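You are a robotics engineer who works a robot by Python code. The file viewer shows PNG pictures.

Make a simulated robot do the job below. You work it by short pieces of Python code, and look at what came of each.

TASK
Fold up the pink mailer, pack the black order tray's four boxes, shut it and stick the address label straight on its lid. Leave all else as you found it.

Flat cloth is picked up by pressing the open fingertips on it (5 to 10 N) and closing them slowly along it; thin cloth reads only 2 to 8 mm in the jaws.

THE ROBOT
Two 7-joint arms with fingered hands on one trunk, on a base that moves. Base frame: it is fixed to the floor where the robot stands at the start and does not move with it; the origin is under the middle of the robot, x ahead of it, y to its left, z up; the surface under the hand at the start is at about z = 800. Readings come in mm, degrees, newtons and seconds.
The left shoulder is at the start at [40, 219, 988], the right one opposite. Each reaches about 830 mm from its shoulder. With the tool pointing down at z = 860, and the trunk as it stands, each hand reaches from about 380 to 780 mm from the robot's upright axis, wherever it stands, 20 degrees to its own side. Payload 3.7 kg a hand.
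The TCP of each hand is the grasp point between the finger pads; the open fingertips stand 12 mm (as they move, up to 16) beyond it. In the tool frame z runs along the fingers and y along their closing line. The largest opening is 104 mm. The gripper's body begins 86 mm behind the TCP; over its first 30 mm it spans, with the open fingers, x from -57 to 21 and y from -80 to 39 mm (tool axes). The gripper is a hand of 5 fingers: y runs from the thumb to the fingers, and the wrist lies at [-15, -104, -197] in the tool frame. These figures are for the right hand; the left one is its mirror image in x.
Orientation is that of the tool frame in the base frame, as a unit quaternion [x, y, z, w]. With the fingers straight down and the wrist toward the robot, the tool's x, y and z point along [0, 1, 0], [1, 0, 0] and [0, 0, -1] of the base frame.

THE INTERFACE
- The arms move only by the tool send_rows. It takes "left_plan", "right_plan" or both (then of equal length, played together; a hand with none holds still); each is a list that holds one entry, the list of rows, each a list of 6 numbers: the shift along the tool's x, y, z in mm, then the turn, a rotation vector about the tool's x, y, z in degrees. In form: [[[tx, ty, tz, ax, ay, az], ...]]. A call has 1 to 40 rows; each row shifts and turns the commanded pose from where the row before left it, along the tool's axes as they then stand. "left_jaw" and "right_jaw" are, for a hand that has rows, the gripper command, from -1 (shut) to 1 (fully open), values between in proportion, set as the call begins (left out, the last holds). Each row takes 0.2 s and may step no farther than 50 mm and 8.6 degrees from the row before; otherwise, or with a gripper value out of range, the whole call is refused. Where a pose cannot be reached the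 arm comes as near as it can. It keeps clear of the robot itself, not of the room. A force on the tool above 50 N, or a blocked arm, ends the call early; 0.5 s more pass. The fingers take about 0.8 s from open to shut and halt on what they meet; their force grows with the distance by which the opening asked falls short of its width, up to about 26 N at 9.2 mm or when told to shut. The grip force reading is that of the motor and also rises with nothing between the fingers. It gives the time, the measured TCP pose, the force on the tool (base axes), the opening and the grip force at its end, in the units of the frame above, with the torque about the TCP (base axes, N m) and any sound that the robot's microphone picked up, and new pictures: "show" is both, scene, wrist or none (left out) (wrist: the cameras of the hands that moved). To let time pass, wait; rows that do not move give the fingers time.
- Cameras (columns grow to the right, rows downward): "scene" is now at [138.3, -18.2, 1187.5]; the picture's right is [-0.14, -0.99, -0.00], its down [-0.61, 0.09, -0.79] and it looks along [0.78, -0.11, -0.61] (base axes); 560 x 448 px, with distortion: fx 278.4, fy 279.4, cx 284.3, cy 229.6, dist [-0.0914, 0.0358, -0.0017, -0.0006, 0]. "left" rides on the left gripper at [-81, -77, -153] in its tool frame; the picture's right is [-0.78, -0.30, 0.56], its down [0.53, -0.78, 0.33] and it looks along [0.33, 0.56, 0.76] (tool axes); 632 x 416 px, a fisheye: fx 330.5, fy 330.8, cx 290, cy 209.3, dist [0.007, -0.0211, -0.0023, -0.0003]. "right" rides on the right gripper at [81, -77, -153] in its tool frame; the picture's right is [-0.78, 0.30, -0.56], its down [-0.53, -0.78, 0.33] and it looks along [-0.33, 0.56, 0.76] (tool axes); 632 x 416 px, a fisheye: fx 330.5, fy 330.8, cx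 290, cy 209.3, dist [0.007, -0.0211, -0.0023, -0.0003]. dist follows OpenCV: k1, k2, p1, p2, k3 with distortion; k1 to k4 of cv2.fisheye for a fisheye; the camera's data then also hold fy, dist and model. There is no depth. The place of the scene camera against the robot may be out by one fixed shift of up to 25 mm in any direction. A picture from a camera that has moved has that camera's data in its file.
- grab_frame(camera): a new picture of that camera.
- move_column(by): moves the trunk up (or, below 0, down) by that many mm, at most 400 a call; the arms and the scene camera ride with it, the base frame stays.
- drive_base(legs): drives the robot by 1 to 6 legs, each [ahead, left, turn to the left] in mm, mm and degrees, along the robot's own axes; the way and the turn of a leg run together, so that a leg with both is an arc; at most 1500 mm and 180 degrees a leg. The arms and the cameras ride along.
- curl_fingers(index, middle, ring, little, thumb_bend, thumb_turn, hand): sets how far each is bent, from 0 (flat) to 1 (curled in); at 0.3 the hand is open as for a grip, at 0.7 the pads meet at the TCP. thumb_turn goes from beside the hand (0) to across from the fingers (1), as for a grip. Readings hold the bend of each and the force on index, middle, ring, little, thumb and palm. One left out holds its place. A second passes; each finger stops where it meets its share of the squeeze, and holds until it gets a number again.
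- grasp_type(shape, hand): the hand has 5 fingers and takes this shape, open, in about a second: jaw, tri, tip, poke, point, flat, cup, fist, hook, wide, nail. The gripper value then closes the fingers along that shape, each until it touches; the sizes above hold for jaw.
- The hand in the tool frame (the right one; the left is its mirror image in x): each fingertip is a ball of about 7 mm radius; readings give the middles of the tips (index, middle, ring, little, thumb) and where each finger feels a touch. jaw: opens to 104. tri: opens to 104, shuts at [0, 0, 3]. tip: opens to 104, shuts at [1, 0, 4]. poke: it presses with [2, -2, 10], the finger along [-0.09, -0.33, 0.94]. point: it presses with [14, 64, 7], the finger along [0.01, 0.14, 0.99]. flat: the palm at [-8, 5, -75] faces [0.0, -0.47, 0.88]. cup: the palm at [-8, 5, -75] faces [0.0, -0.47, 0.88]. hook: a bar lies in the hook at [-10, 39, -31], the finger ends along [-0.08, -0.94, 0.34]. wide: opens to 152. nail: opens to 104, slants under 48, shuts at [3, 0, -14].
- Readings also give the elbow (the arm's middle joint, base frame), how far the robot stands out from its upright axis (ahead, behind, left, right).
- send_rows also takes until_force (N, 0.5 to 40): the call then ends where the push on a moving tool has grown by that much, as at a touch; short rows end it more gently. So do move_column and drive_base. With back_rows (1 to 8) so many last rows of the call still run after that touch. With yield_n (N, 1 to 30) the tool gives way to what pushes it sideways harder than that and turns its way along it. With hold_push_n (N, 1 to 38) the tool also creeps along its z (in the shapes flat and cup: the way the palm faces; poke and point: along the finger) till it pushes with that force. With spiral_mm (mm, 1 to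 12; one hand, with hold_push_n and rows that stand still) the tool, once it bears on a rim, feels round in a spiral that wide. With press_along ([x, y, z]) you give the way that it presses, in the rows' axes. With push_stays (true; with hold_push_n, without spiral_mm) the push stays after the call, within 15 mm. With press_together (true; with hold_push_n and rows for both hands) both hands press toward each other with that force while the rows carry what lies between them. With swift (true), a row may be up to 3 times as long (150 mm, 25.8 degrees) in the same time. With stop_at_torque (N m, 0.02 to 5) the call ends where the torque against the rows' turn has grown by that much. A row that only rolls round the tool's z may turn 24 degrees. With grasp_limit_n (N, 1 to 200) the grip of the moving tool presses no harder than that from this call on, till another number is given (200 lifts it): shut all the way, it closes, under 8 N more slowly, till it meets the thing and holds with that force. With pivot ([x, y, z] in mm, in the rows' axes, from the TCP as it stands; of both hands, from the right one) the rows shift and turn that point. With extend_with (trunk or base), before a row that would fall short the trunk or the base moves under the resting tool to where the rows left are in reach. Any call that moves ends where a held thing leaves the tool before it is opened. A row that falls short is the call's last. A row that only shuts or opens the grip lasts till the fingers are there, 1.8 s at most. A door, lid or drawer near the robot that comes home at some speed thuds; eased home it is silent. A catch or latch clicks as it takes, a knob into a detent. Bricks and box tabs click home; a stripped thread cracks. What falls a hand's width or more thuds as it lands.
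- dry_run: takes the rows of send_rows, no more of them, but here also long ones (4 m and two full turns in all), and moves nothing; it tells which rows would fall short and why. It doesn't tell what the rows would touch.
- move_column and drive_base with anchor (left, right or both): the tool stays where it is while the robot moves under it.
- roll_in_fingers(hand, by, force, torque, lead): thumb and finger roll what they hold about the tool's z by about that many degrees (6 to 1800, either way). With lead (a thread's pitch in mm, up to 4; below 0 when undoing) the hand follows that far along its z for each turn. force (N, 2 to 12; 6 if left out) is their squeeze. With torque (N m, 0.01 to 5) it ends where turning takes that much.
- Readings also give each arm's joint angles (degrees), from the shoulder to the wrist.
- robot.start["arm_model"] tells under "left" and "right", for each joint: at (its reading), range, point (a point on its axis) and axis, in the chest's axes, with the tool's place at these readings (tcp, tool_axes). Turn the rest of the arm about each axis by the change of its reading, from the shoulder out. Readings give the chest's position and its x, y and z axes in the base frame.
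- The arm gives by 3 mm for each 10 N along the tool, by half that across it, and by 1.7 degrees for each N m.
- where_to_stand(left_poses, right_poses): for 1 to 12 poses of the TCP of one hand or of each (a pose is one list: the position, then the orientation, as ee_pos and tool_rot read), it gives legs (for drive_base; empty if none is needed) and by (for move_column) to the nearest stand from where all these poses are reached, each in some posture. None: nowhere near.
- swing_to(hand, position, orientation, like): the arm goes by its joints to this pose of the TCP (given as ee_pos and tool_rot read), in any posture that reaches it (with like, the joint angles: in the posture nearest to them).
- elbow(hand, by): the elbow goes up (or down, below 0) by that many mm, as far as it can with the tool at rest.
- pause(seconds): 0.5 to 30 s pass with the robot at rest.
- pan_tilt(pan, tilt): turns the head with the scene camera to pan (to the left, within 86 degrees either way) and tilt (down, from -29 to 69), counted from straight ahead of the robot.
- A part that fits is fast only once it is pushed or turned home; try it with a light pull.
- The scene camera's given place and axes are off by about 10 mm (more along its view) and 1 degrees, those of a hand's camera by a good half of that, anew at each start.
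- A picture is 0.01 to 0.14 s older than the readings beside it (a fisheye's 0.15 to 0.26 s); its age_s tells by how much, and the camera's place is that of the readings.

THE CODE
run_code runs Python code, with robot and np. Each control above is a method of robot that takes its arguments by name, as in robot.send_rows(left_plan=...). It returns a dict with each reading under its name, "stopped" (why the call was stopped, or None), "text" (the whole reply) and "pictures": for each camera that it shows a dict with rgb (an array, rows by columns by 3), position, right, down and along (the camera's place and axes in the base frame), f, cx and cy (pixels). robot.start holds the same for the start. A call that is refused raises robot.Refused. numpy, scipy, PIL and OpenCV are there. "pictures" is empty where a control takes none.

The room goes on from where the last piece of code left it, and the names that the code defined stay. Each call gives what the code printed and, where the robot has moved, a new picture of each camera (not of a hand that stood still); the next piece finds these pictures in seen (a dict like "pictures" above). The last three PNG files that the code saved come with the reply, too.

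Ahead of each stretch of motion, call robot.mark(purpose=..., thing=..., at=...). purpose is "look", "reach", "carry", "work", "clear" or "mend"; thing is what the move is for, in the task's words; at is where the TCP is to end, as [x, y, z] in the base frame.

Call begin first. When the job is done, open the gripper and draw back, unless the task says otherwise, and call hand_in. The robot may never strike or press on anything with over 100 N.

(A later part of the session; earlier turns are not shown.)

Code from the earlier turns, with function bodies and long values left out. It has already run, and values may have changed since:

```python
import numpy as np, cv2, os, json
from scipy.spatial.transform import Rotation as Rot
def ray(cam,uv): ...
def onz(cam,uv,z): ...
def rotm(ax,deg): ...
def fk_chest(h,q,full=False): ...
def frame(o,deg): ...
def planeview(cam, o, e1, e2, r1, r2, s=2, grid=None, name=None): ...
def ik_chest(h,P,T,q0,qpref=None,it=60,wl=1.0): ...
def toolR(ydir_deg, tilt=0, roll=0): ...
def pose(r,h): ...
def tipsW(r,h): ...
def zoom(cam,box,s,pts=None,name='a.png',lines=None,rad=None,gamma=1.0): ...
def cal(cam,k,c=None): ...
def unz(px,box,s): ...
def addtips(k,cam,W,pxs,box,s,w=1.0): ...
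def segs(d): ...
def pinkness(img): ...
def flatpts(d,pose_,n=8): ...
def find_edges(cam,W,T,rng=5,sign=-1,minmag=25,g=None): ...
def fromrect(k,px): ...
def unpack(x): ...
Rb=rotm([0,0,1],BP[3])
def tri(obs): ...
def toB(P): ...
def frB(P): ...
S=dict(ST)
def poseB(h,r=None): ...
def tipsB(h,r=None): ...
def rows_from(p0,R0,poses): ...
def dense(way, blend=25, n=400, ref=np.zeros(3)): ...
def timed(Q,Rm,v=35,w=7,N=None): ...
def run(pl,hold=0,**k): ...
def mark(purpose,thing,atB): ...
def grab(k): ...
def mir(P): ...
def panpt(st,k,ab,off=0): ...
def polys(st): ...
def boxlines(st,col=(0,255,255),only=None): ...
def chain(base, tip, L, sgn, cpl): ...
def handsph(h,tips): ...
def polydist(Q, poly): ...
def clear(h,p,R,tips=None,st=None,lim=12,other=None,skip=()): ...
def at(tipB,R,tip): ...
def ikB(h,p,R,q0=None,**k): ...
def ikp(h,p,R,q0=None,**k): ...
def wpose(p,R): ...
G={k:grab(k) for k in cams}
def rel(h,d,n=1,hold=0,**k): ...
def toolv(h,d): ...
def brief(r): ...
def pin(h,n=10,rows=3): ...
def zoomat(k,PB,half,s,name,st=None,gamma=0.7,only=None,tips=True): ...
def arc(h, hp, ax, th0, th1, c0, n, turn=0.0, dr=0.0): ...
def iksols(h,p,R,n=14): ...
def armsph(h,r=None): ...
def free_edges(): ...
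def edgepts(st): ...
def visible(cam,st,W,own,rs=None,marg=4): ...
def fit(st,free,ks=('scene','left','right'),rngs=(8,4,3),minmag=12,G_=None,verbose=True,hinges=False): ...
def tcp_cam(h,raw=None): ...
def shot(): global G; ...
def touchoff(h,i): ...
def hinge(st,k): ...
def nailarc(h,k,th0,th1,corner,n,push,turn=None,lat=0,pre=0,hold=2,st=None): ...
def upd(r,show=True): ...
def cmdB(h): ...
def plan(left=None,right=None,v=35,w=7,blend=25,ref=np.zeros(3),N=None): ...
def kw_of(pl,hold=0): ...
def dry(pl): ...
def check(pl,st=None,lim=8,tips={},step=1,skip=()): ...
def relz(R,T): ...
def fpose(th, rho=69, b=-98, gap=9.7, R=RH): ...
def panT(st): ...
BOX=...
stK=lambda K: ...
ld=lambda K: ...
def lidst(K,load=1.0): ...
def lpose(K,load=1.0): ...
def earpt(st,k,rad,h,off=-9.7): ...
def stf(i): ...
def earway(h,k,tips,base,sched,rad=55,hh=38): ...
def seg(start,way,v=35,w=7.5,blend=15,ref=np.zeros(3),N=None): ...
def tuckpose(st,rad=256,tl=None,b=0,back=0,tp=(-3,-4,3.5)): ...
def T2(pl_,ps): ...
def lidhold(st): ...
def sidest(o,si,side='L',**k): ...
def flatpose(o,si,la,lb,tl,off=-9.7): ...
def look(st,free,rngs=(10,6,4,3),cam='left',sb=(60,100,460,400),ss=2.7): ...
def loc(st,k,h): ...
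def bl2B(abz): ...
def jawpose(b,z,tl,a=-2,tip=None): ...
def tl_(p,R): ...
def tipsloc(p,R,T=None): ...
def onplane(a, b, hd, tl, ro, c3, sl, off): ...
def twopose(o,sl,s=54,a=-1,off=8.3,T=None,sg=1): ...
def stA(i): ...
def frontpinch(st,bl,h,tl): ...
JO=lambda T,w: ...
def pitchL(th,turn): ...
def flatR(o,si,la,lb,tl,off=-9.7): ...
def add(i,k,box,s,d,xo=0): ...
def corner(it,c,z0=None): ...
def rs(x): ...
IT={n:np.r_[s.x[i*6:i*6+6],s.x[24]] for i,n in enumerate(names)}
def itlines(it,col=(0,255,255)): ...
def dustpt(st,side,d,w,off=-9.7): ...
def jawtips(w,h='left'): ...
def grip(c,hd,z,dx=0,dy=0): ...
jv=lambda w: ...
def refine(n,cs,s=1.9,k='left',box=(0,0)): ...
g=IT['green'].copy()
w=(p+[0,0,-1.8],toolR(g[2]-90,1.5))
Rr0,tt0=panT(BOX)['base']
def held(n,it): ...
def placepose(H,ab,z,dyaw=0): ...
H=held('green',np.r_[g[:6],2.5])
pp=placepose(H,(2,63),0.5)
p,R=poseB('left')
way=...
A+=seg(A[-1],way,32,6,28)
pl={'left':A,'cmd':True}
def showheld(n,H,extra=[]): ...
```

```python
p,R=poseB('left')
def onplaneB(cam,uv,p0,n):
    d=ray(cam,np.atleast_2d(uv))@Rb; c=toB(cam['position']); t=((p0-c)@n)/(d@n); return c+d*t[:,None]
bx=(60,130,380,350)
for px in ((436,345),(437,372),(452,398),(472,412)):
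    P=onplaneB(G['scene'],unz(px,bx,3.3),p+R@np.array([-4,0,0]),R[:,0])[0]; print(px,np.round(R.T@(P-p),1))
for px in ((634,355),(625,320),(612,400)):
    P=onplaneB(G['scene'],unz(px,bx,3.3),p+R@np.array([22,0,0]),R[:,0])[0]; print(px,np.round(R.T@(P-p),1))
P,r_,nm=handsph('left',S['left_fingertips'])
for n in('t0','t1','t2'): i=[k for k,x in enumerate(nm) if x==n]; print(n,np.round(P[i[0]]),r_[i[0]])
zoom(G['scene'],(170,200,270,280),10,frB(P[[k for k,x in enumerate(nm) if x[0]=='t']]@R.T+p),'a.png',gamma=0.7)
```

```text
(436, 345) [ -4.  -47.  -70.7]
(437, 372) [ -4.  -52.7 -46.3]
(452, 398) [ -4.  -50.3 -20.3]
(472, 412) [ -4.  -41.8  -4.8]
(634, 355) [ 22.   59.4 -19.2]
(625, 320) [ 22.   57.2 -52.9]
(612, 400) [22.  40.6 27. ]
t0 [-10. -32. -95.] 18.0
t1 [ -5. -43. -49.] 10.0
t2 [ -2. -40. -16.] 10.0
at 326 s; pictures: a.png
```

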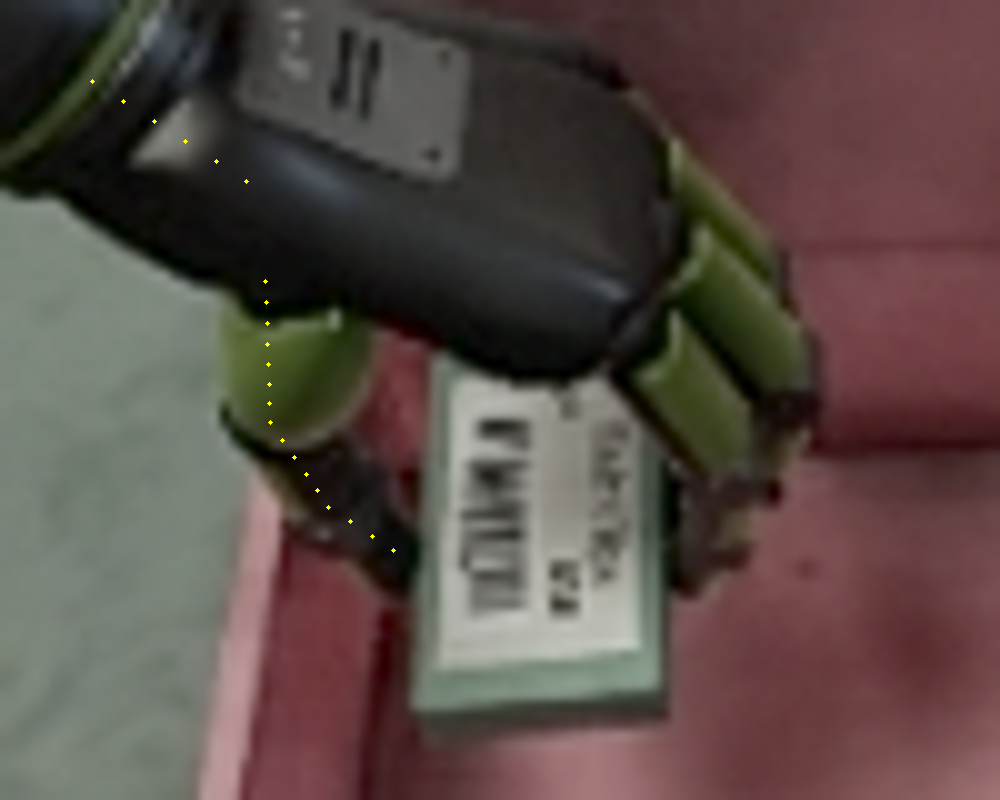

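```python
pp=placepose(H,(2,57),0.5)
p,R=cmdB('left')
A=seg((p,R),[(pp[0]+[0,0,52],pp[1]),(pp[0]+[0,0,16],pp[1])],22,blend=8)+[(pp[0]+[0,0,6],pp[1])]
mark('carry','green box (hair clips)',pp[0])
r=run({'left':A,'cmd':True})
p,R=poseB('left'); print(np.round(p-pp[0],1))
r=rel('left',np.r_[(pp[0]-p)[:2],pp[0][2]-p[2]-4],5,until_force=2.0)
print(np.round(poseB('left')[0]-pp[0],1),np.round(tipsB('left')[:,2],1))
```

```text
t 327.7 stopped: None
  > left_touch: [[-5.6, 25.0, 4.1], [11.3, 24.9, 3.3], [27.4, 24.3, -0.2], -, [-0.5, -24.5, 3.5]]
  left B [-11.3 106.9  15.6] idx [-16.4  76.7  11.7] thb [-12.6 137.9  12. ] F [-0.3 -0.8 -1.9] w 44.6 ff [3.3, 2.0, 1.0, 0.1, 6.2, 0.1] q [ 47  39 -61  90  87 -63 -52]
  right B [ -11.7 -209.2  136.4] idx [ -15.4 -175.1  141.5] thb [ -13.5 -242.1  125.5] F [-0.1 -0.6  0.3] w 54.7 ff [0.1, 0.0, 0.0, 0.0, 0.0, 0.0] q [ 62  61 -69  93 125 -62 -71]
[0.9 0.9 3.2]
t 329.0 stopped: stopped in row 4 (left hand): the force on the tool changed by as much as was asked; the commanded pose now lies on the row's line, as far along as the tool got
  > left_touch: [[-6.5, 25.2, 3.5], [10.0, 24.1, 4.0], [26.7, 24.4, 0.2], -, [0.0, -24.5, 3.4]]
  left B [-12.2 107.1  14.1] idx [-17.3  76.9  10.2] thb [-13.6 138.1  10.6] F [-0.5  0.1  1.1] w 45.0 ff [3.3, 1.6, 0.8, 0.1, 5.6, 0.0] q [ 47  39 -61  90  87 -63 -52]
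  right B [ -11.7 -209.1  136.3] idx [ -15.4 -175.   141.4] thb [ -13.6 -242.   125.4] F [-0.4  0.1  0. ] w 54.7 ff [0.0, 0.1, 0.0, 0.0, 0.0, 0.0] q [ 62  61 -69  93 125 -62 -71]
[-0.1  1.1  1.7] [10.2 10.6 14.8 26.  10.6]
at 329 s; pictures: scene, left
```

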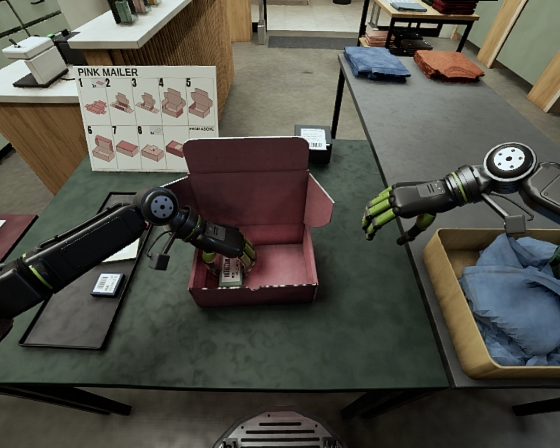

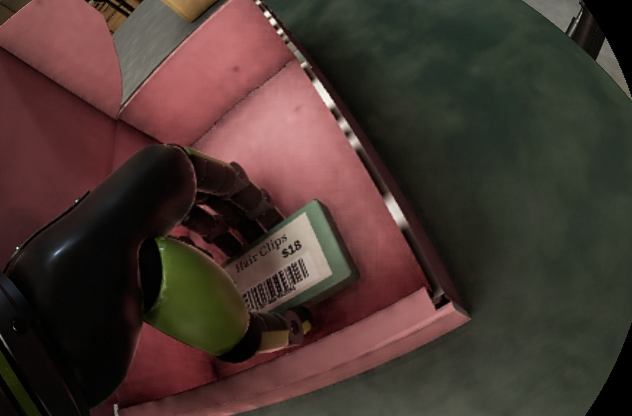

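```python
p,R=poseB('left'); PK={'green':np.r_[(p+R@H[0])[:2],BOX['yaw'],IT['green'][3:6],1.0]}
c=IT['cream']; 
def grip(c,hd,z,dx=0,dy=0,tl=1.0):
    R=toolR(hd,tl); return np.array([c[0],c[1],z])+R@np.array([dx,dy,0]),R
gp=grip(c,c[2],13.2,dx=2,dy=-1); T96=jawtips(97); print(np.round(T96@gp[1].T+gp[0],1))
A=[(p+[0,0,-0.5],R),(p+[0,0,0.5],R),(p+[0,-1,14],R),(p+[-1,-2,45],R),(p+[-4,-1,78],R),(p+[-10,6,98],R)]
way=[(np.array([-48,200,122.]),toolR(-58,0)),(np.array([-30,320,112.]),toolR(-16,0)),(gp[0]+[-8,-10,66],toolR(8,1)),(gp[0]+[0,0,34],gp[1])]
A2=seg(A[-1],way,34,7.2,35)
check({'left':A},BOX,12,tips={'left':jawtips(56)}); check({'left':A2},BOX,25,tips={'left':T96}); print(len(A2))
assert dry({'left':A+A2,'cmd':True})
mark('clear','green box (hair clips)',A[-1][0])
r=run({'left':A,'cmd':True},left_jaw=jv(56))
mark('reach','cream box (lace collar) on the black order tray',gp[0])
r=run({'left':A2,'cmd':True},left_jaw=jv(97))
shot(); AL=sum([itlines(IT[n]) for n in ('red','cream','blue')],[])+itlines(PK['green'])
zoom(G['scene'],(0,130,380,370),2.9,tipsW(S,'left'),'a.png',boxlines(BOX,only=('base','F','oL','oR'))+AL,gamma=0.8)
Tg=frB(np.array(S['left_fingertips'])@gp[1].T+gp[0])
zoom(G['left'],None,1.9,np.r_[tipsW(S,'left'),Tg],'b.png',AL,gamma=0.8); print(np.round(S['left_fingertips'],1))
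```

```text
[[107.6 414.   11. ]
 [104.5 431.   10.6]
 [101.5 446.9  14. ]
 [ 98.4 461.6  31.9]
 [ -2.7 399.8  10.2]]
near: {'l:base': (('t2', 2.5), 0), 'l:eFL': (('t0', 5.0), 0), 'l:eKL': (('t0', 8.3), 0), 'l:dL': (('wrist', 7.6), 0), 'l:oL': (('t0', 11.5), 0), 'l:sL': (('t0', 6.8), 2), 'l:iL': (('t0', 4.9), 0), 'l:table': (('t2', 4.1), 0)}
near: {'l:oL': (('t2', 24.9), 0), 'l:sL': (('t2', 24.9), 0), 'l:dL': (('l2', 21.2), 6)}
16
dry: every row is in reach []
t 331.5 stopped: None
  left B [-20.6 113.8 112.2] idx [-24.5  79.7 109.5] thb [-21.8 149.8 108.9] F [0.3 0.2 0.4] w 55.7 ff [0.0, 0.0, 0.0, 0.0, 0.0, 0.0] q [ 54  44 -56 101  91 -72 -41]
  right B [ -11.5 -209.1  136.2] idx [ -15.2 -175.   141.3] thb [ -13.3 -242.1  125.3] F [1.  0.2 0.9] w 54.7 ff [0.0, 0.0, 0.0, 0.1, 0.1, 0.0] q [ 62  61 -69  93 125 -62 -71]
t 335.8 stopped: None
  left B [ 48.8 409.5  45.7] idx [104.4 413.6  41.7] thb [ -6.2 399.6  42.2] F [-0.8  0.2  0.1] w 96.3 ff [0.1, 0.1, 0.0, 0.1, 0.0, 0.1] q [ 36  67 -50  96  45 -52  44]
  right B [ -10.7 -208.8  137. ] idx [ -14.4 -174.6  142. ] thb [ -12.6 -241.7  126.2] F [ 0.5  0.6 -0.1] w 54.7 ff [0.0, 0.0, 0.1, 0.0, 0.0, 0.1] q [ 62  61 -69  93 125 -62 -71]
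[[ -6.   55.3   4.6]
 [ 11.   54.6   4.1]
 [ 28.2  55.4   0.5]
 [ 42.9  55.4 -18.5]
 [  0.2 -56.    3. ]]
at 336 s; pictures: scene, left, a.png, b.png
```

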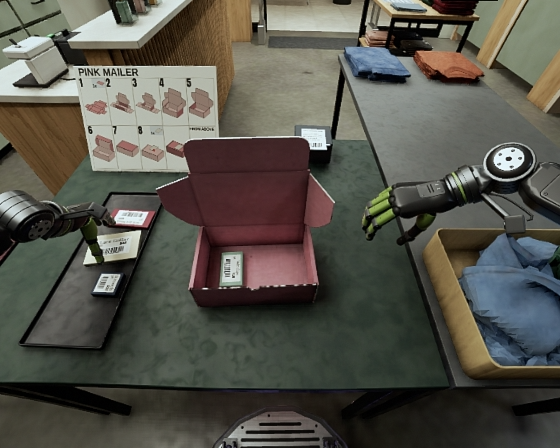

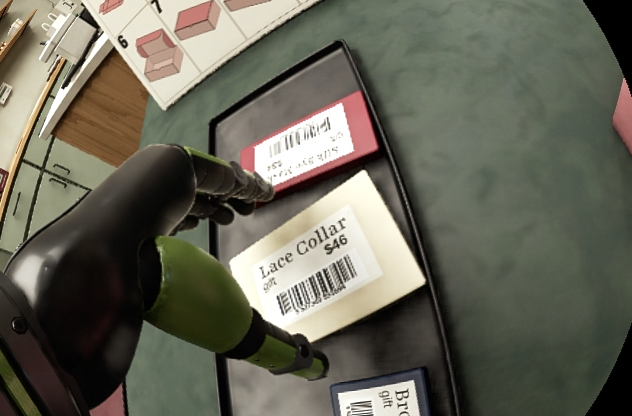

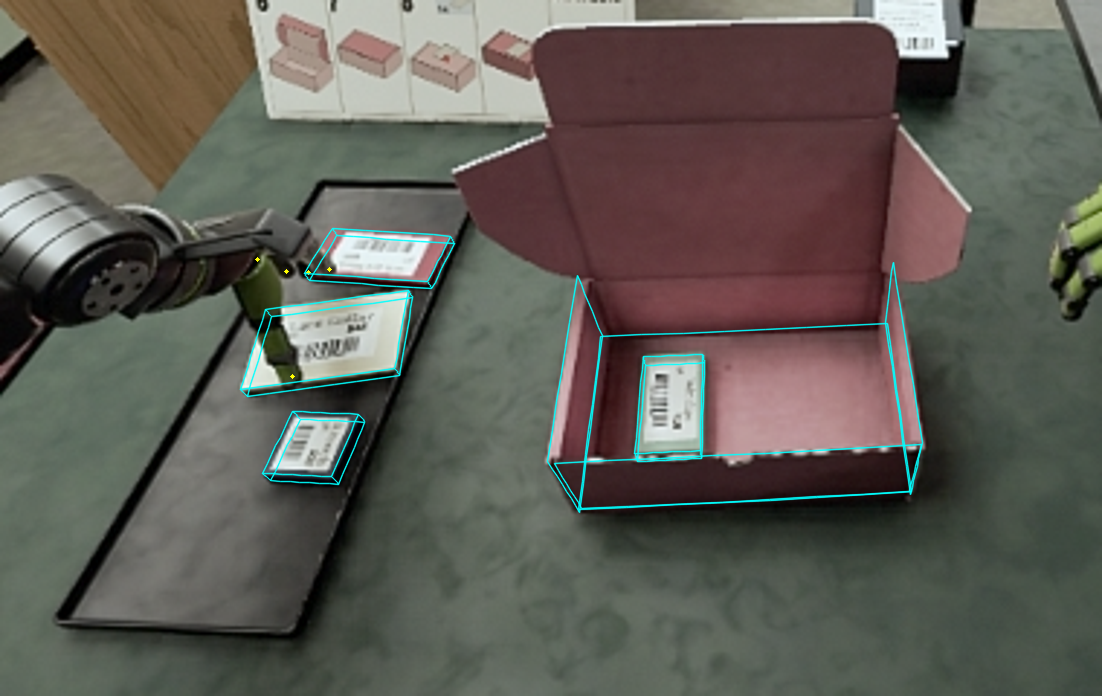

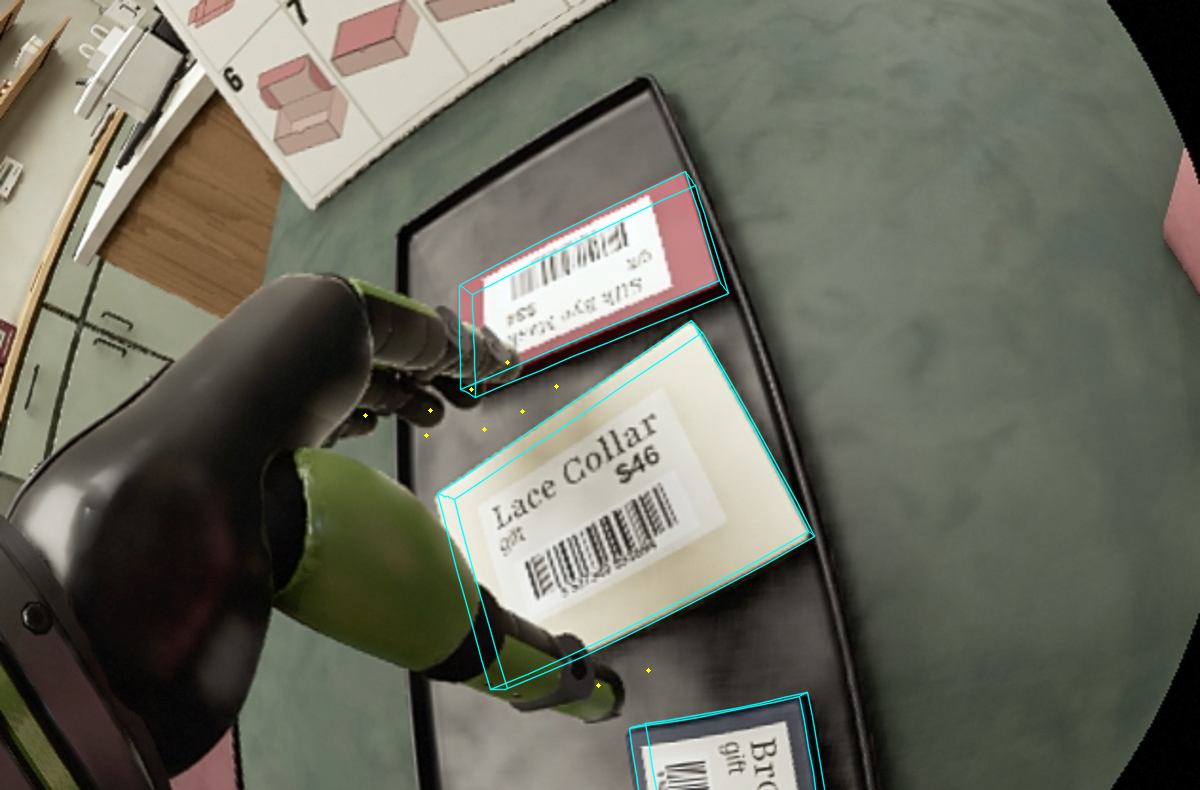

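```python
def descend(gp,thing):
    p,R=cmdB('left')
    mark('reach',thing,gp[0])
    run({'left':[(np.r_[gp[0][:2],p[2]-12],gp[1]),(gp[0]+[0,0,9],gp[1]),(gp[0]+[0,0,5],gp[1])],'cmd':True})
    p,R=poseB('left'); 
    P=[(p+(gp[0]+[0,0,-2.5]-p)*[min(1,2*f),min(1,2*f),f],gp[1]) for f in(0.25,0.5,0.75,1)]
    run({'left':P,'cmd':True},until_force=2.5); print(np.round(tipsB('left'),1),np.round(np.degrees(np.arcsin(poseB('left')[1][2,:2])),1))
gp=grip(c,c[2],13.6,dx=2,dy=-0.5,tl=0.7)
descend(gp,'cream box (lace collar) on the black order tray')
```

```text
t 336.9 stopped: None
  left B [ 53.2 409.1  20. ] idx [108.7 413.6  16.3] thb [ -1.7 398.7  16.2] F [-0.4  0.7  0.2] w 96.3 ff [0.1, 0.0, 0.0, 0.0, 0.0, 0.0] q [ 34  65 -50  93  42 -49  45]
  right B [ -10.9 -208.7  137. ] idx [ -14.6 -174.6  142. ] thb [ -12.6 -241.7  126.2] F [ 0.  -0.1 -0.8] w 54.7 ff [0.0, 0.0, 0.0, 0.1, 0.0, 0.0] q [ 62  61 -69  93 125 -62 -71]
t 338.4 stopped: stopped in row 4 (left hand): the force on the tool changed by as much as was asked; the commanded pose now lies on the row's line, as far along as the tool got
  > left_touch: [-, -, -, -, [0.3, -55.8, 9.5]]
  left B [ 53.4 410.9  13.3] idx [108.9 414.8   9.6] thb [ -1.7 401.1   9.4] F [ 0.8 -0.1  1.5] w 96.3 ff [0.1, 0.1, 0.0, 0.0, 0.8, 0.1] q [ 34  64 -50  92  41 -48  44]
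  right B [ -10.6 -208.8  136.9] idx [ -14.3 -174.7  141.9] thb [ -12.5 -241.8  126.1] F [-0.4  0.   0.1] w 54.7 ff [0.0, 0.0, 0.0, 0.0, 0.1, 0.0] q [ 62  61 -69  93 125 -62 -71]
[[108.9 414.8   9.6]
 [106.1 432.4   9.3]
 [102.9 448.5  13.9]
 [100.  462.8  33. ]
 [ -1.7 401.1   9.4]] [0.3 1. ]
at 338 s; pictures: scene, left
```

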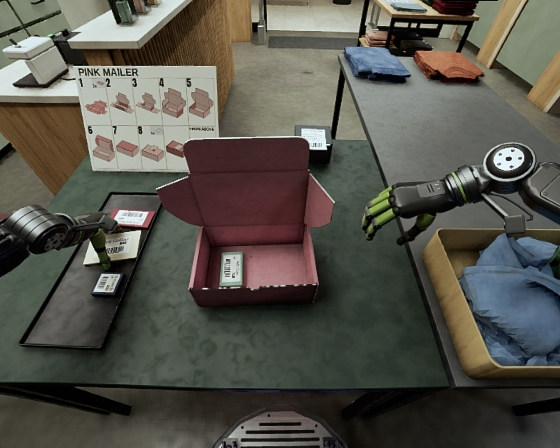

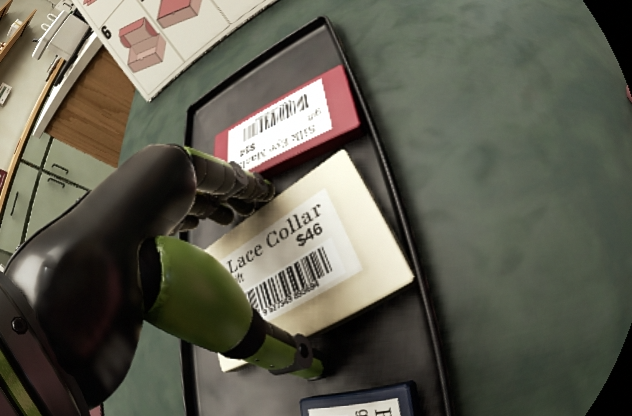

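```python
p,R=poseB('left')
r=run({'left':[(p+[0,0,0.3],R)],'cmd':True},hold=5,left_jaw=jv(76))
print(np.round(tipsB('left'),1))
H=held('cream',np.r_[c[:6],2.4]); print(np.round(H[0],1)); showheld('cream',H)
```

```text
t 340.1 stopped: None
  > left_mean force: [-0.4, 0.32, 2.36]
  > left_touch: [[-6.2, 41.2, 4.4], [9.6, 42.8, 6.6], [27.9, 41.2, -0.2], -, [-1.2, -46.5, 2.5]]
  > right_mean force: [0.03, 0.12, 0.19]
  left B [ 52.8 411.6  13.2] idx [ 99.6 413.2   9.1] thb [  5.6 403.1   9.4] F [ 0.9 -0.3  3.2] w 78.9 ff [4.4, 2.7, 1.5, 0.0, 9.8, 0.0] q [ 34  64 -50  92  42 -48  44]
  right B [ -10.8 -208.8  137. ] idx [ -14.5 -174.7  142.1] thb [ -12.7 -241.7  126.1] F [-0.7 -1.  -0.7] w 54.7 ff [0.0, 0.0, 0.0, 0.0, 0.1, 0.0] q [ 62  61 -69  93 125 -62 -71]
[[ 99.6 413.2   9.1]
 [ 97.2 430.2  10.3]
 [ 93.3 447.5  14.1]
 [ 87.9 460.2  26.8]
 [  5.6 403.1   9.4]]
[-3.5 -0.3 10.8]
at 340 s; pictures: scene, left, b.png, a.png
```

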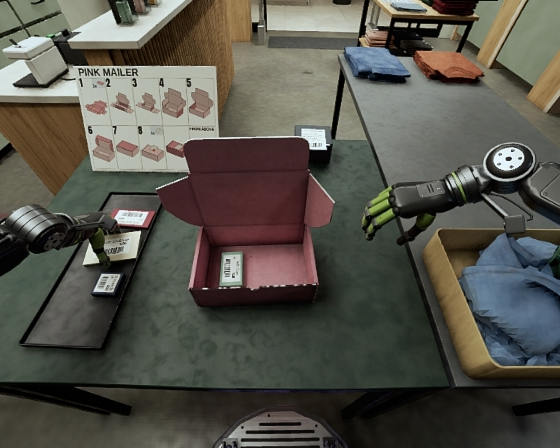

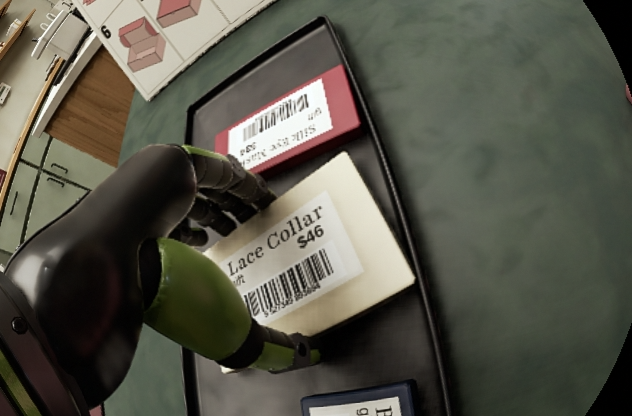

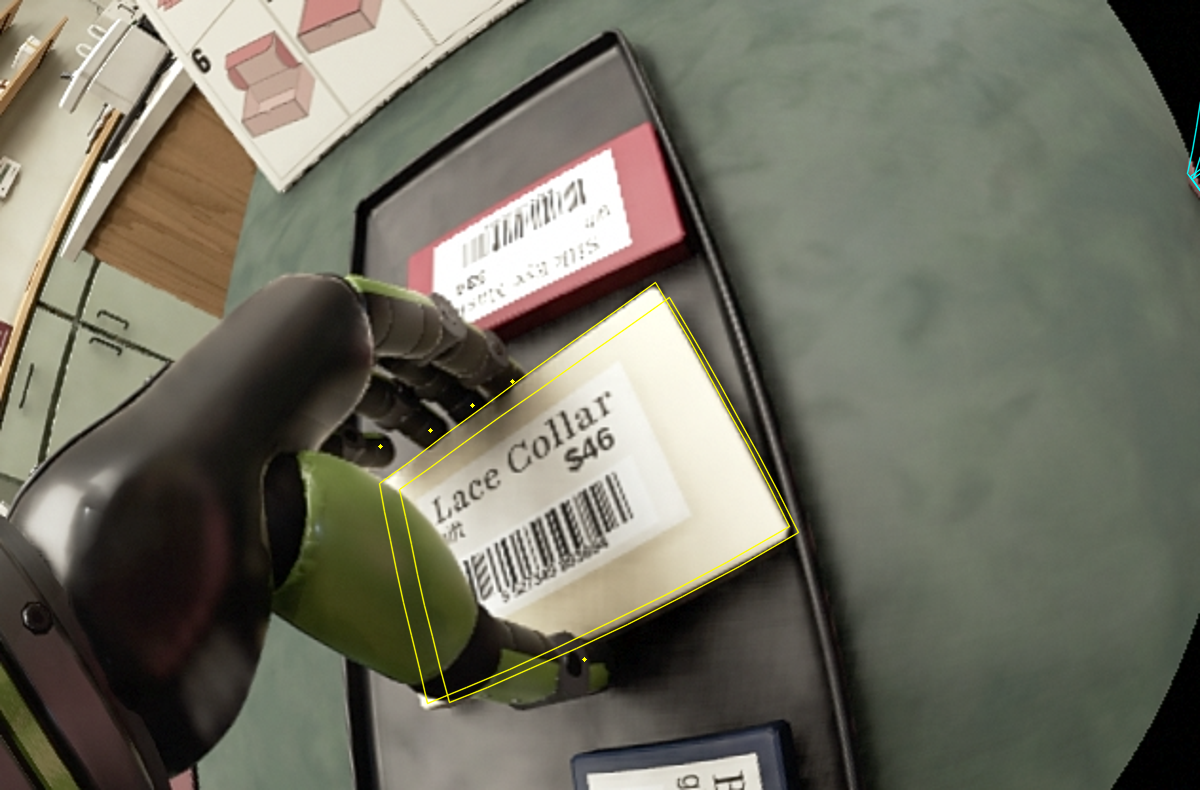

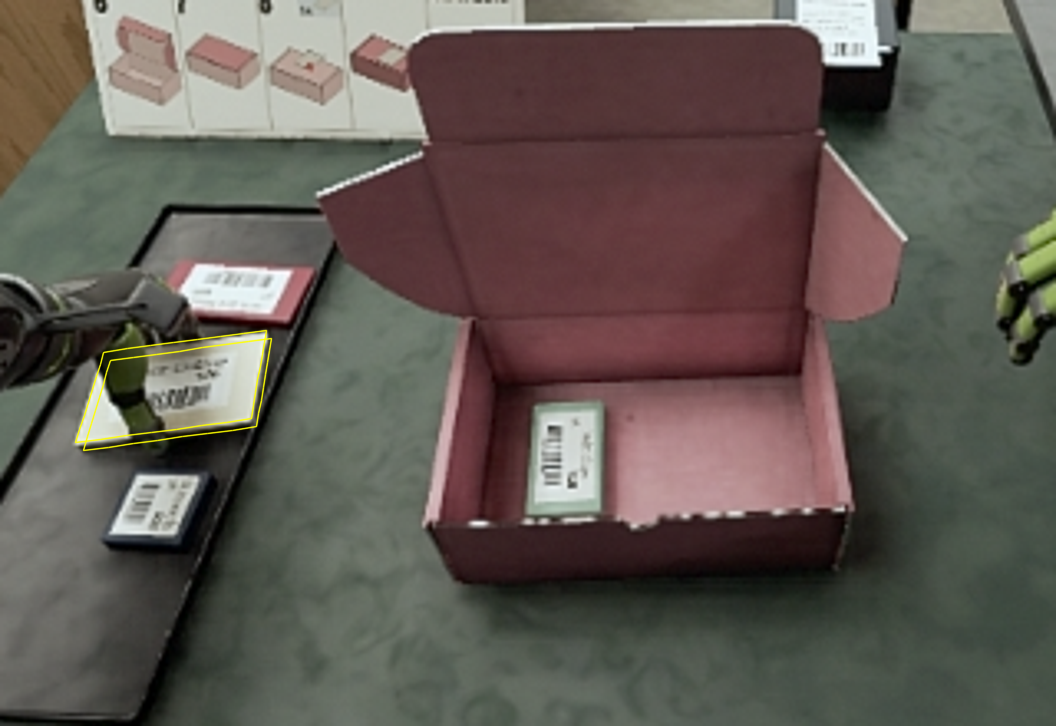

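```python
H=(H[0]+[0,-1.5,0],H[1])
pp=placepose(H,(-3,-36),1.5); print(np.round(pp[0],1),clear('left',*pp,None,BOX,20))
p,R=poseB('left')
def slerp(R0,R1,f): return Rot.from_rotvec(Rot.from_matrix(R1@R0.T).as_rotvec()*f).as_matrix()@R0
way=[(p+[0,0,26],R),(np.array([5,365,100.]),slerp(R,pp[1],0.3)),(np.array([-32,270,116.]),slerp(R,pp[1],0.7)),(pp[0]+[-14,50,104],pp[1]),(pp[0]+[-4,0,98],pp[1]),(pp[0]+[0,0,66],pp[1])]
A=[(p+[0,0,4],R)]; A+=seg(A[-1],way,32,6,28)
pl={'left':A,'cmd':True}; print(len(A)); check(pl,BOX,25)
print([np.round(Rr0.T@(p_+R_@H[0]-tt0)).astype(int).tolist() for p_,R_ in A])
ok=dry(pl)
```

```text
[-4.5 17.6 12.3] {'base': ('i2', 1.2), 'F': ('t1', 17.0), 'K': ('m1', 19.8), 'table': ('i2', 2.8)}
18
near: {'l:table': (('i2', 7.7), 0), 'l:tray': (('i2', -4.9), 0), 'l:lid': (('m1', 18.3), 17), 'l:F': (('t2', 23.6), 17), 'l:K': (('m1', 21.5), 17)}
[[79, 353, 6], [76, 352, 20], [64, 341, 46], [47, 326, 66], [30, 309, 84], [16, 284, 94], [3, 256, 98], [-9, 229, 103], [-14, 199, 105], [-15, 168, 105], [-15, 138, 105], [-14, 107, 105], [-14, 76, 105], [-14, 46, 105], [-13, 15, 105], [-10, -15, 101], [-5, -35, 81], [-3, -36, 67]]
dry: every row is in reach []
at 340 s; pictures: scene
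```

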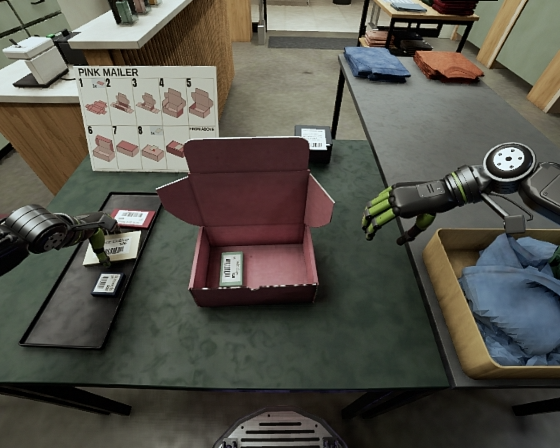

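```python
mark('carry','cream box (lace collar)',pp[0])
r=run(pl)
showheld('cream',H,itlines(PK['green'])); print(np.round(poseB('left')[0]-pp[0],1))
```

```text
t 345.0 stopped: None
  > left_touch: [[-5.6, 40.4, 3.8], [10.9, 41.1, 3.9], [28.1, 40.6, 0.2], -, [-0.4, -43.2, 2.5]]
  left B [-4.6 16.6 78.9] idx [42.  12.7 74.9] thb [-52.5  13.8  75. ] F [ 0.1  0.9 -0.1] w 80.1 ff [5.7, 2.2, 2.0, 0.0, 9.7, 0.1] q [ 48  18 -67 110  16 -99  72]
  right B [ -12.1 -208.6  135.6] idx [ -15.8 -174.5  140.7] thb [ -14.  -241.6  124.7] F [0.1 0.4 0. ] w 54.7 ff [0.0, 0.0, 0.0, 0.0, 0.1, 0.0] q [ 62  61 -69  93 125 -62 -71]
[-0.1 -1.  66.6]
at 345 s; pictures: scene, left, b.png, a.png
```

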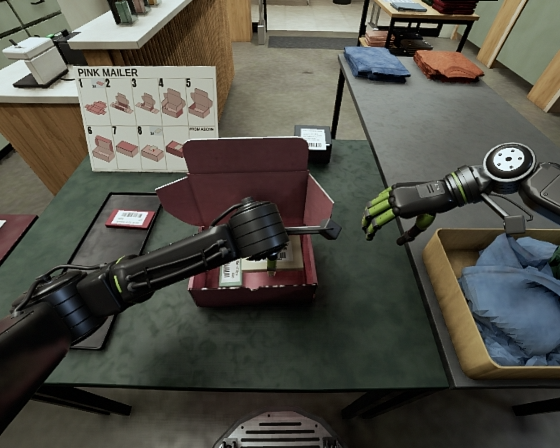

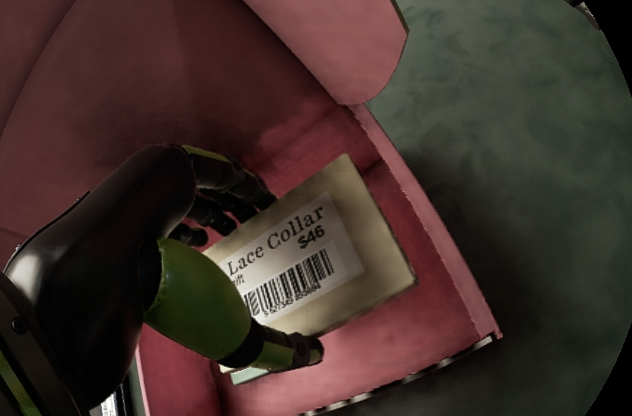

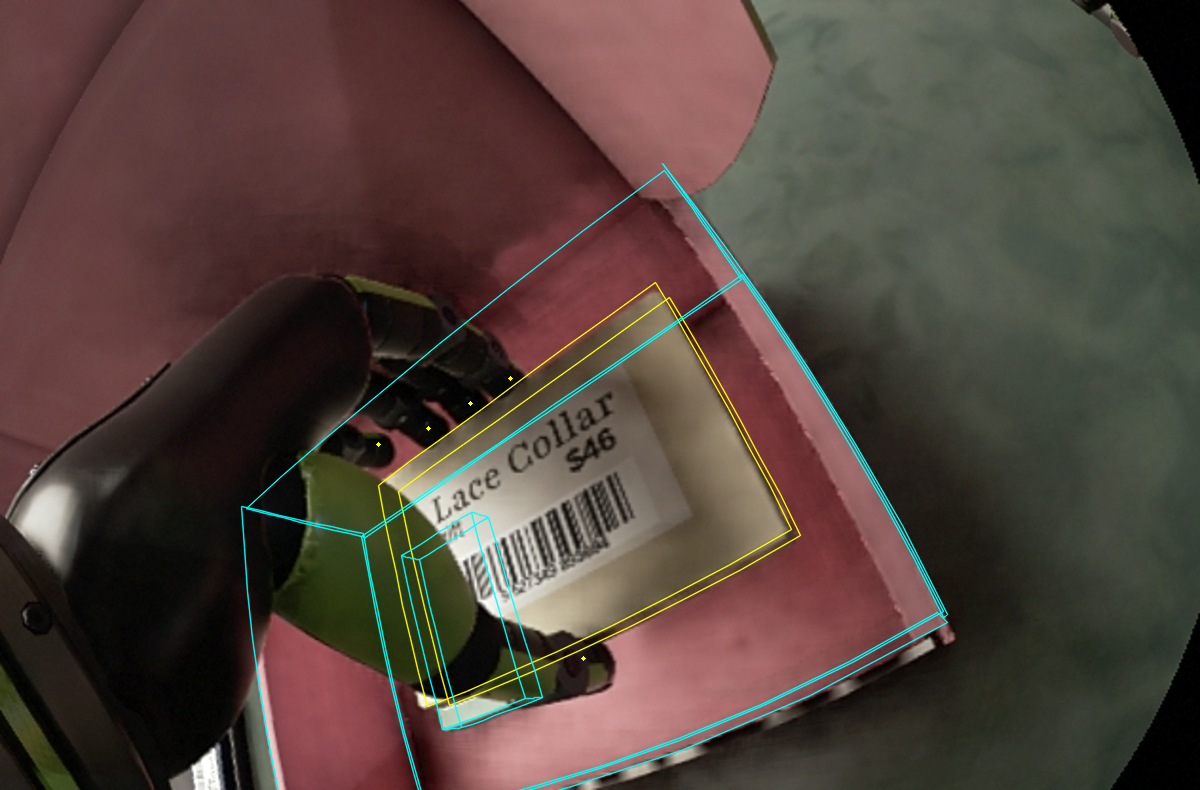

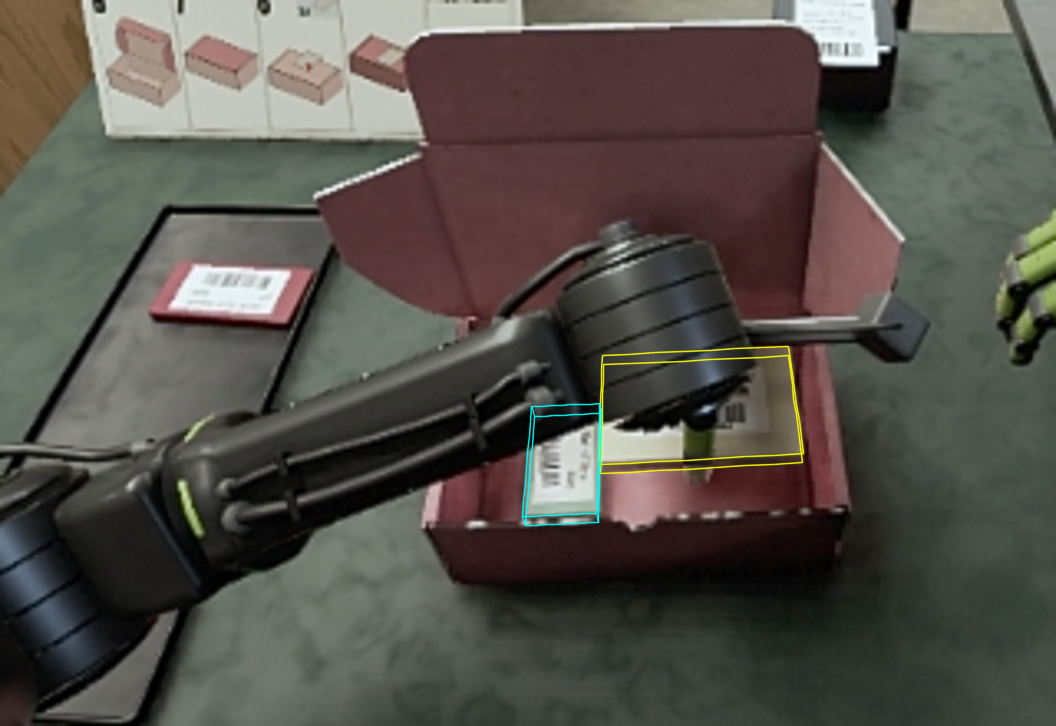

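```python
def setdown(pp,thing,z1=46):
    p,R=cmdB('left')
    A=seg((p,R),[(pp[0]+[0,0,z1],pp[1]),(pp[0]+[0,0,16],pp[1])],22,blend=8)+[(pp[0]+[0,0,6],pp[1])]
    mark('carry',thing,pp[0])
    run({'left':A,'cmd':True})
    p,R=poseB('left'); print(np.round(p-pp[0],1))
    rel('left',np.r_[(pp[0]-p)[:2],pp[0][2]-p[2]-4],4,until_force=2.5)
    print(np.round(poseB('left')[0]-pp[0],1),np.round(tipsB('left')[:,2],1))
pp=placepose(H,(-4.5,-36),1.5)
setdown(pp,'cream box (lace collar)')
showheld('cream',H,itlines(PK['green']))
```

```text
t 346.5 stopped: None
  > left_touch: [[-6.0, 40.9, 3.8], [11.1, 41.0, 4.5], [26.5, 41.4, -0.1], -, [-0.4, -42.1, 2.2]]
  left B [-6.  17.7 17.9] idx [40.7 13.8 13.7] thb [-53.9  14.9  14.1] F [-0.7 -0.1 -0.7] w 78.6 ff [5.6, 2.2, 1.3, 0.0, 9.1, 0.0] q [ 44  19 -71 104  11 -91  74]
  right B [ -12.1 -208.8  135.6] idx [ -15.7 -174.7  140.7] thb [ -13.9 -241.8  124.7] F [ 0.4 -0.   0. ] w 54.7 ff [0.0, 0.1, 0.0, 0.0, 0.0, 0.1] q [ 62  61 -69  93 125 -62 -71]
[0.  0.1 5.6]
t 347.9 stopped: stopped in row 4 (left hand): the force on the tool changed by as much as was asked; the commanded pose now lies on the row's line, as far along as the tool got
  > left_touch: [[-6.7, 41.3, 4.0], [12.2, 41.9, 4.9], [26.7, 41.5, 0.2], -, [-0.1, -43.5, 2.0]]
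  left B [-4.1 18.6 13.1] idx [41.9 16.1  9. ] thb [-52.   15.8   9.3] F [ 0.5 -0.8  0.7] w 79.5 ff [5.1, 2.2, 1.4, 0.0, 8.6, 0.0] q [ 43  19 -72 104  11 -90  74]
  right B [ -12.  -208.5  135.5] idx [ -15.8 -174.4  140.6] thb [ -13.8 -241.5  124.6] F [1.  0.  0.4] w 54.7 ff [0.0, 0.1, 0.0, 0.0, 0.0, 0.1] q [ 62  61 -69  93 125 -62 -71]
[1.9 1.  0.8] [ 9.  10.2 13.8 26.9  9.3]
at 348 s; pictures: scene, left, b.png, a.png
```

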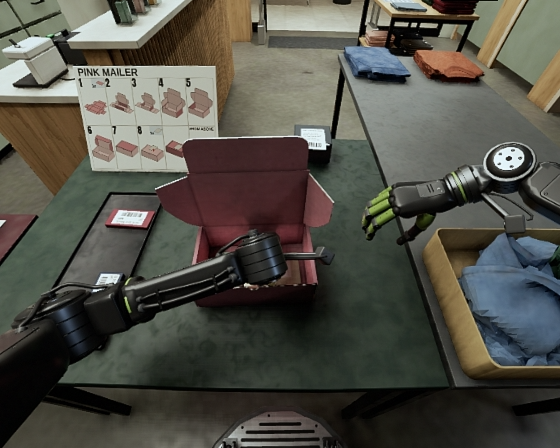

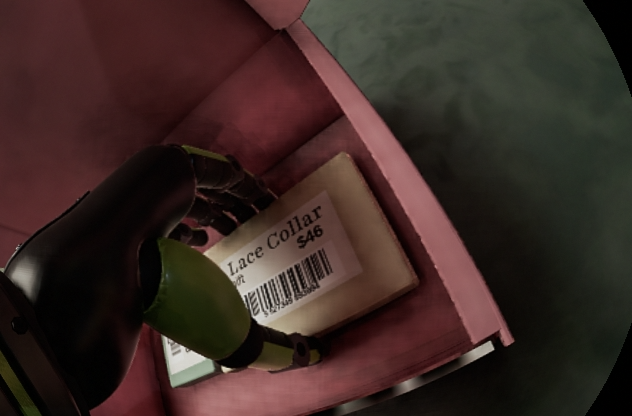

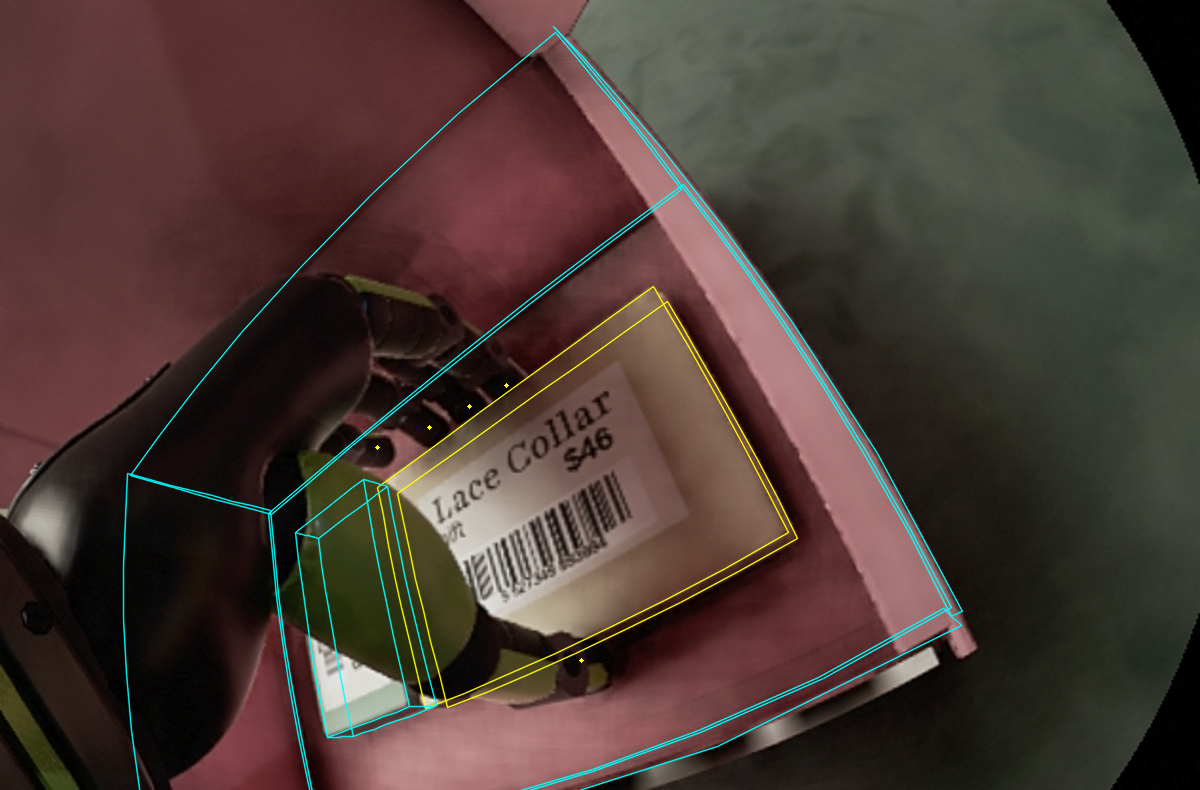

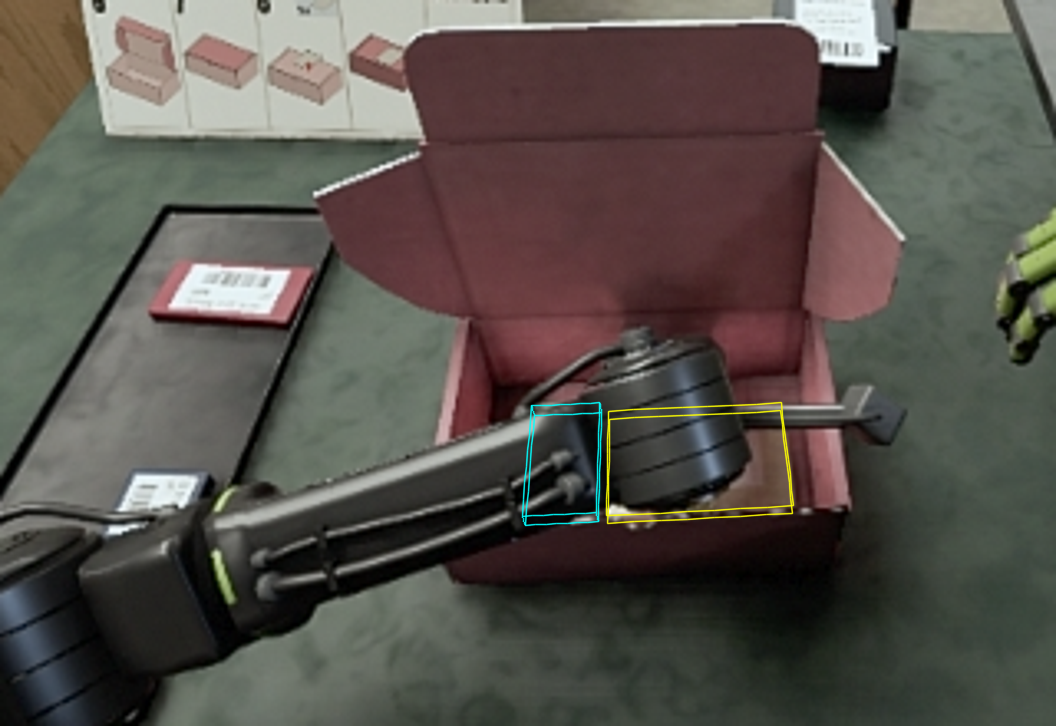

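```python
p,R=poseB('left'); PK['cream']=np.r_[(p+R@H[0])[:2],BOX['yaw'],IT['cream'][3:6],2.2]
c=IT['red']; gp=grip(c,c[2],14.0,dx=-1,dy=-0.5,tl=0.7); T70=jawtips(70)
A=[(p+[-0.5,0,0],R),(p+[-1,0,1],R),(p+[-2,0,14],R),(p+[-3,0,45],R),(p+[-7,2,78],R),(p+[-14,14,98],R)]
way=[(np.array([-30,180,120.]),toolR(2,0)),(np.array([-15,320,112.]),toolR(0,0)),(gp[0]+[-30,-5,70],toolR(-4,1)),(gp[0]+[0,0,34],gp[1])]
A2=seg(A[-1],way,38,7.2,45)
check({'left':A},BOX,20,tips={'left':jawtips(90)}); check({'left':A2},BOX,30,tips={'left':jawtips(90)}); print(len(A2))
assert dry({'left':A+A2,'cmd':True})
mark('clear','cream box (lace collar)',A[-1][0])
r=run({'left':A,'cmd':True},left_jaw=jv(90))
mark('reach','red box (silk eye mask) on the black order tray',gp[0])
r=run({'left':A2,'cmd':True},left_jaw=jv(70))
def showhover(gp,ns):
    shot(); AL=sum([itlines(IT[n]) for n in ns],[])+sum([itlines(v) for v in PK.values()],[])
    zoom(G['scene'],(0,130,380,370),2.9,tipsW(S,'left'),'a.png',boxlines(BOX,only=('base','F','oL','oR'))+AL,gamma=0.8)
    Tg=frB(np.array(S['left_fingertips'])@gp[1].T+gp[0])
    zoom(G['left'],None,1.9,np.r_[tipsW(S,'left'),Tg],'b.png',AL,gamma=0.8)
showhover(gp,('red','blue'))
```

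```text
near: {'l:base': (('m2', 3.1), 0), 'l:F': (('t1', 12.7), 2), 'l:K': (('m1', 17.4), 0), 'l:table': (('m2', 4.7), 0), 'l:lid': (('m1', 19.9), 3)}
near: {'l:F': (('t2', 28.5), 0), 'l:lid': (('m1', 27.2), 0), 'l:dL': (('i1', 19.6), 5), 'l:oL': (('m2', 29.9), 3), 'l:sL': (('m2', 29.1), 3), 'l:iL': (('m2', 29.1), 3), 'l:tray': (('m2', 26.9), 13)}
14
dry: every row is in reach []
t 350.4 stopped: None
  left B [-18.1  30.9 109.5] idx [ 34.   27.8 105.9] thb [-70.5  27.5 106.7] F [ 0.1 -0.6 -0.4] w 88.8 ff [0.0, 0.0, 0.0, 0.0, 0.0, 0.1] q [  50   20  -65  116   19 -105   71]
  right B [ -11.9 -208.9  135.5] idx [ -15.6 -174.8  140.6] thb [ -13.8 -241.9  124.6] F [-0.8  0.8  0.2] w 54.7 ff [0.0, 0.0, 0.0, 0.0, 0.0, 0.0] q [ 62  61 -69  93 125 -62 -71]
t 354.2 stopped: None
  left B [150.  396.2  46.4] idx [191.4 387.2  43. ] thb [108.8 399.7  43.1] F [-0.7 -1.   0. ] w 69.3 ff [0.0, 0.0, 0.1, 0.0, 0.0, 0.1] q [ 49  49 -48  66  61 -50   4]
  right B [ -11.2 -208.6  137.4] idx [ -14.9 -174.4  142.5] thb [ -13.1 -241.5  126.5] F [ 0.3 -0.3 -0.3] w 54.7 ff [0.0, 0.1, 0.1, 0.0, 0.1, 0.0] q [ 62  61 -69  93 125 -62 -71]
at 354 s; pictures: scene, left, a.png, b.png
```

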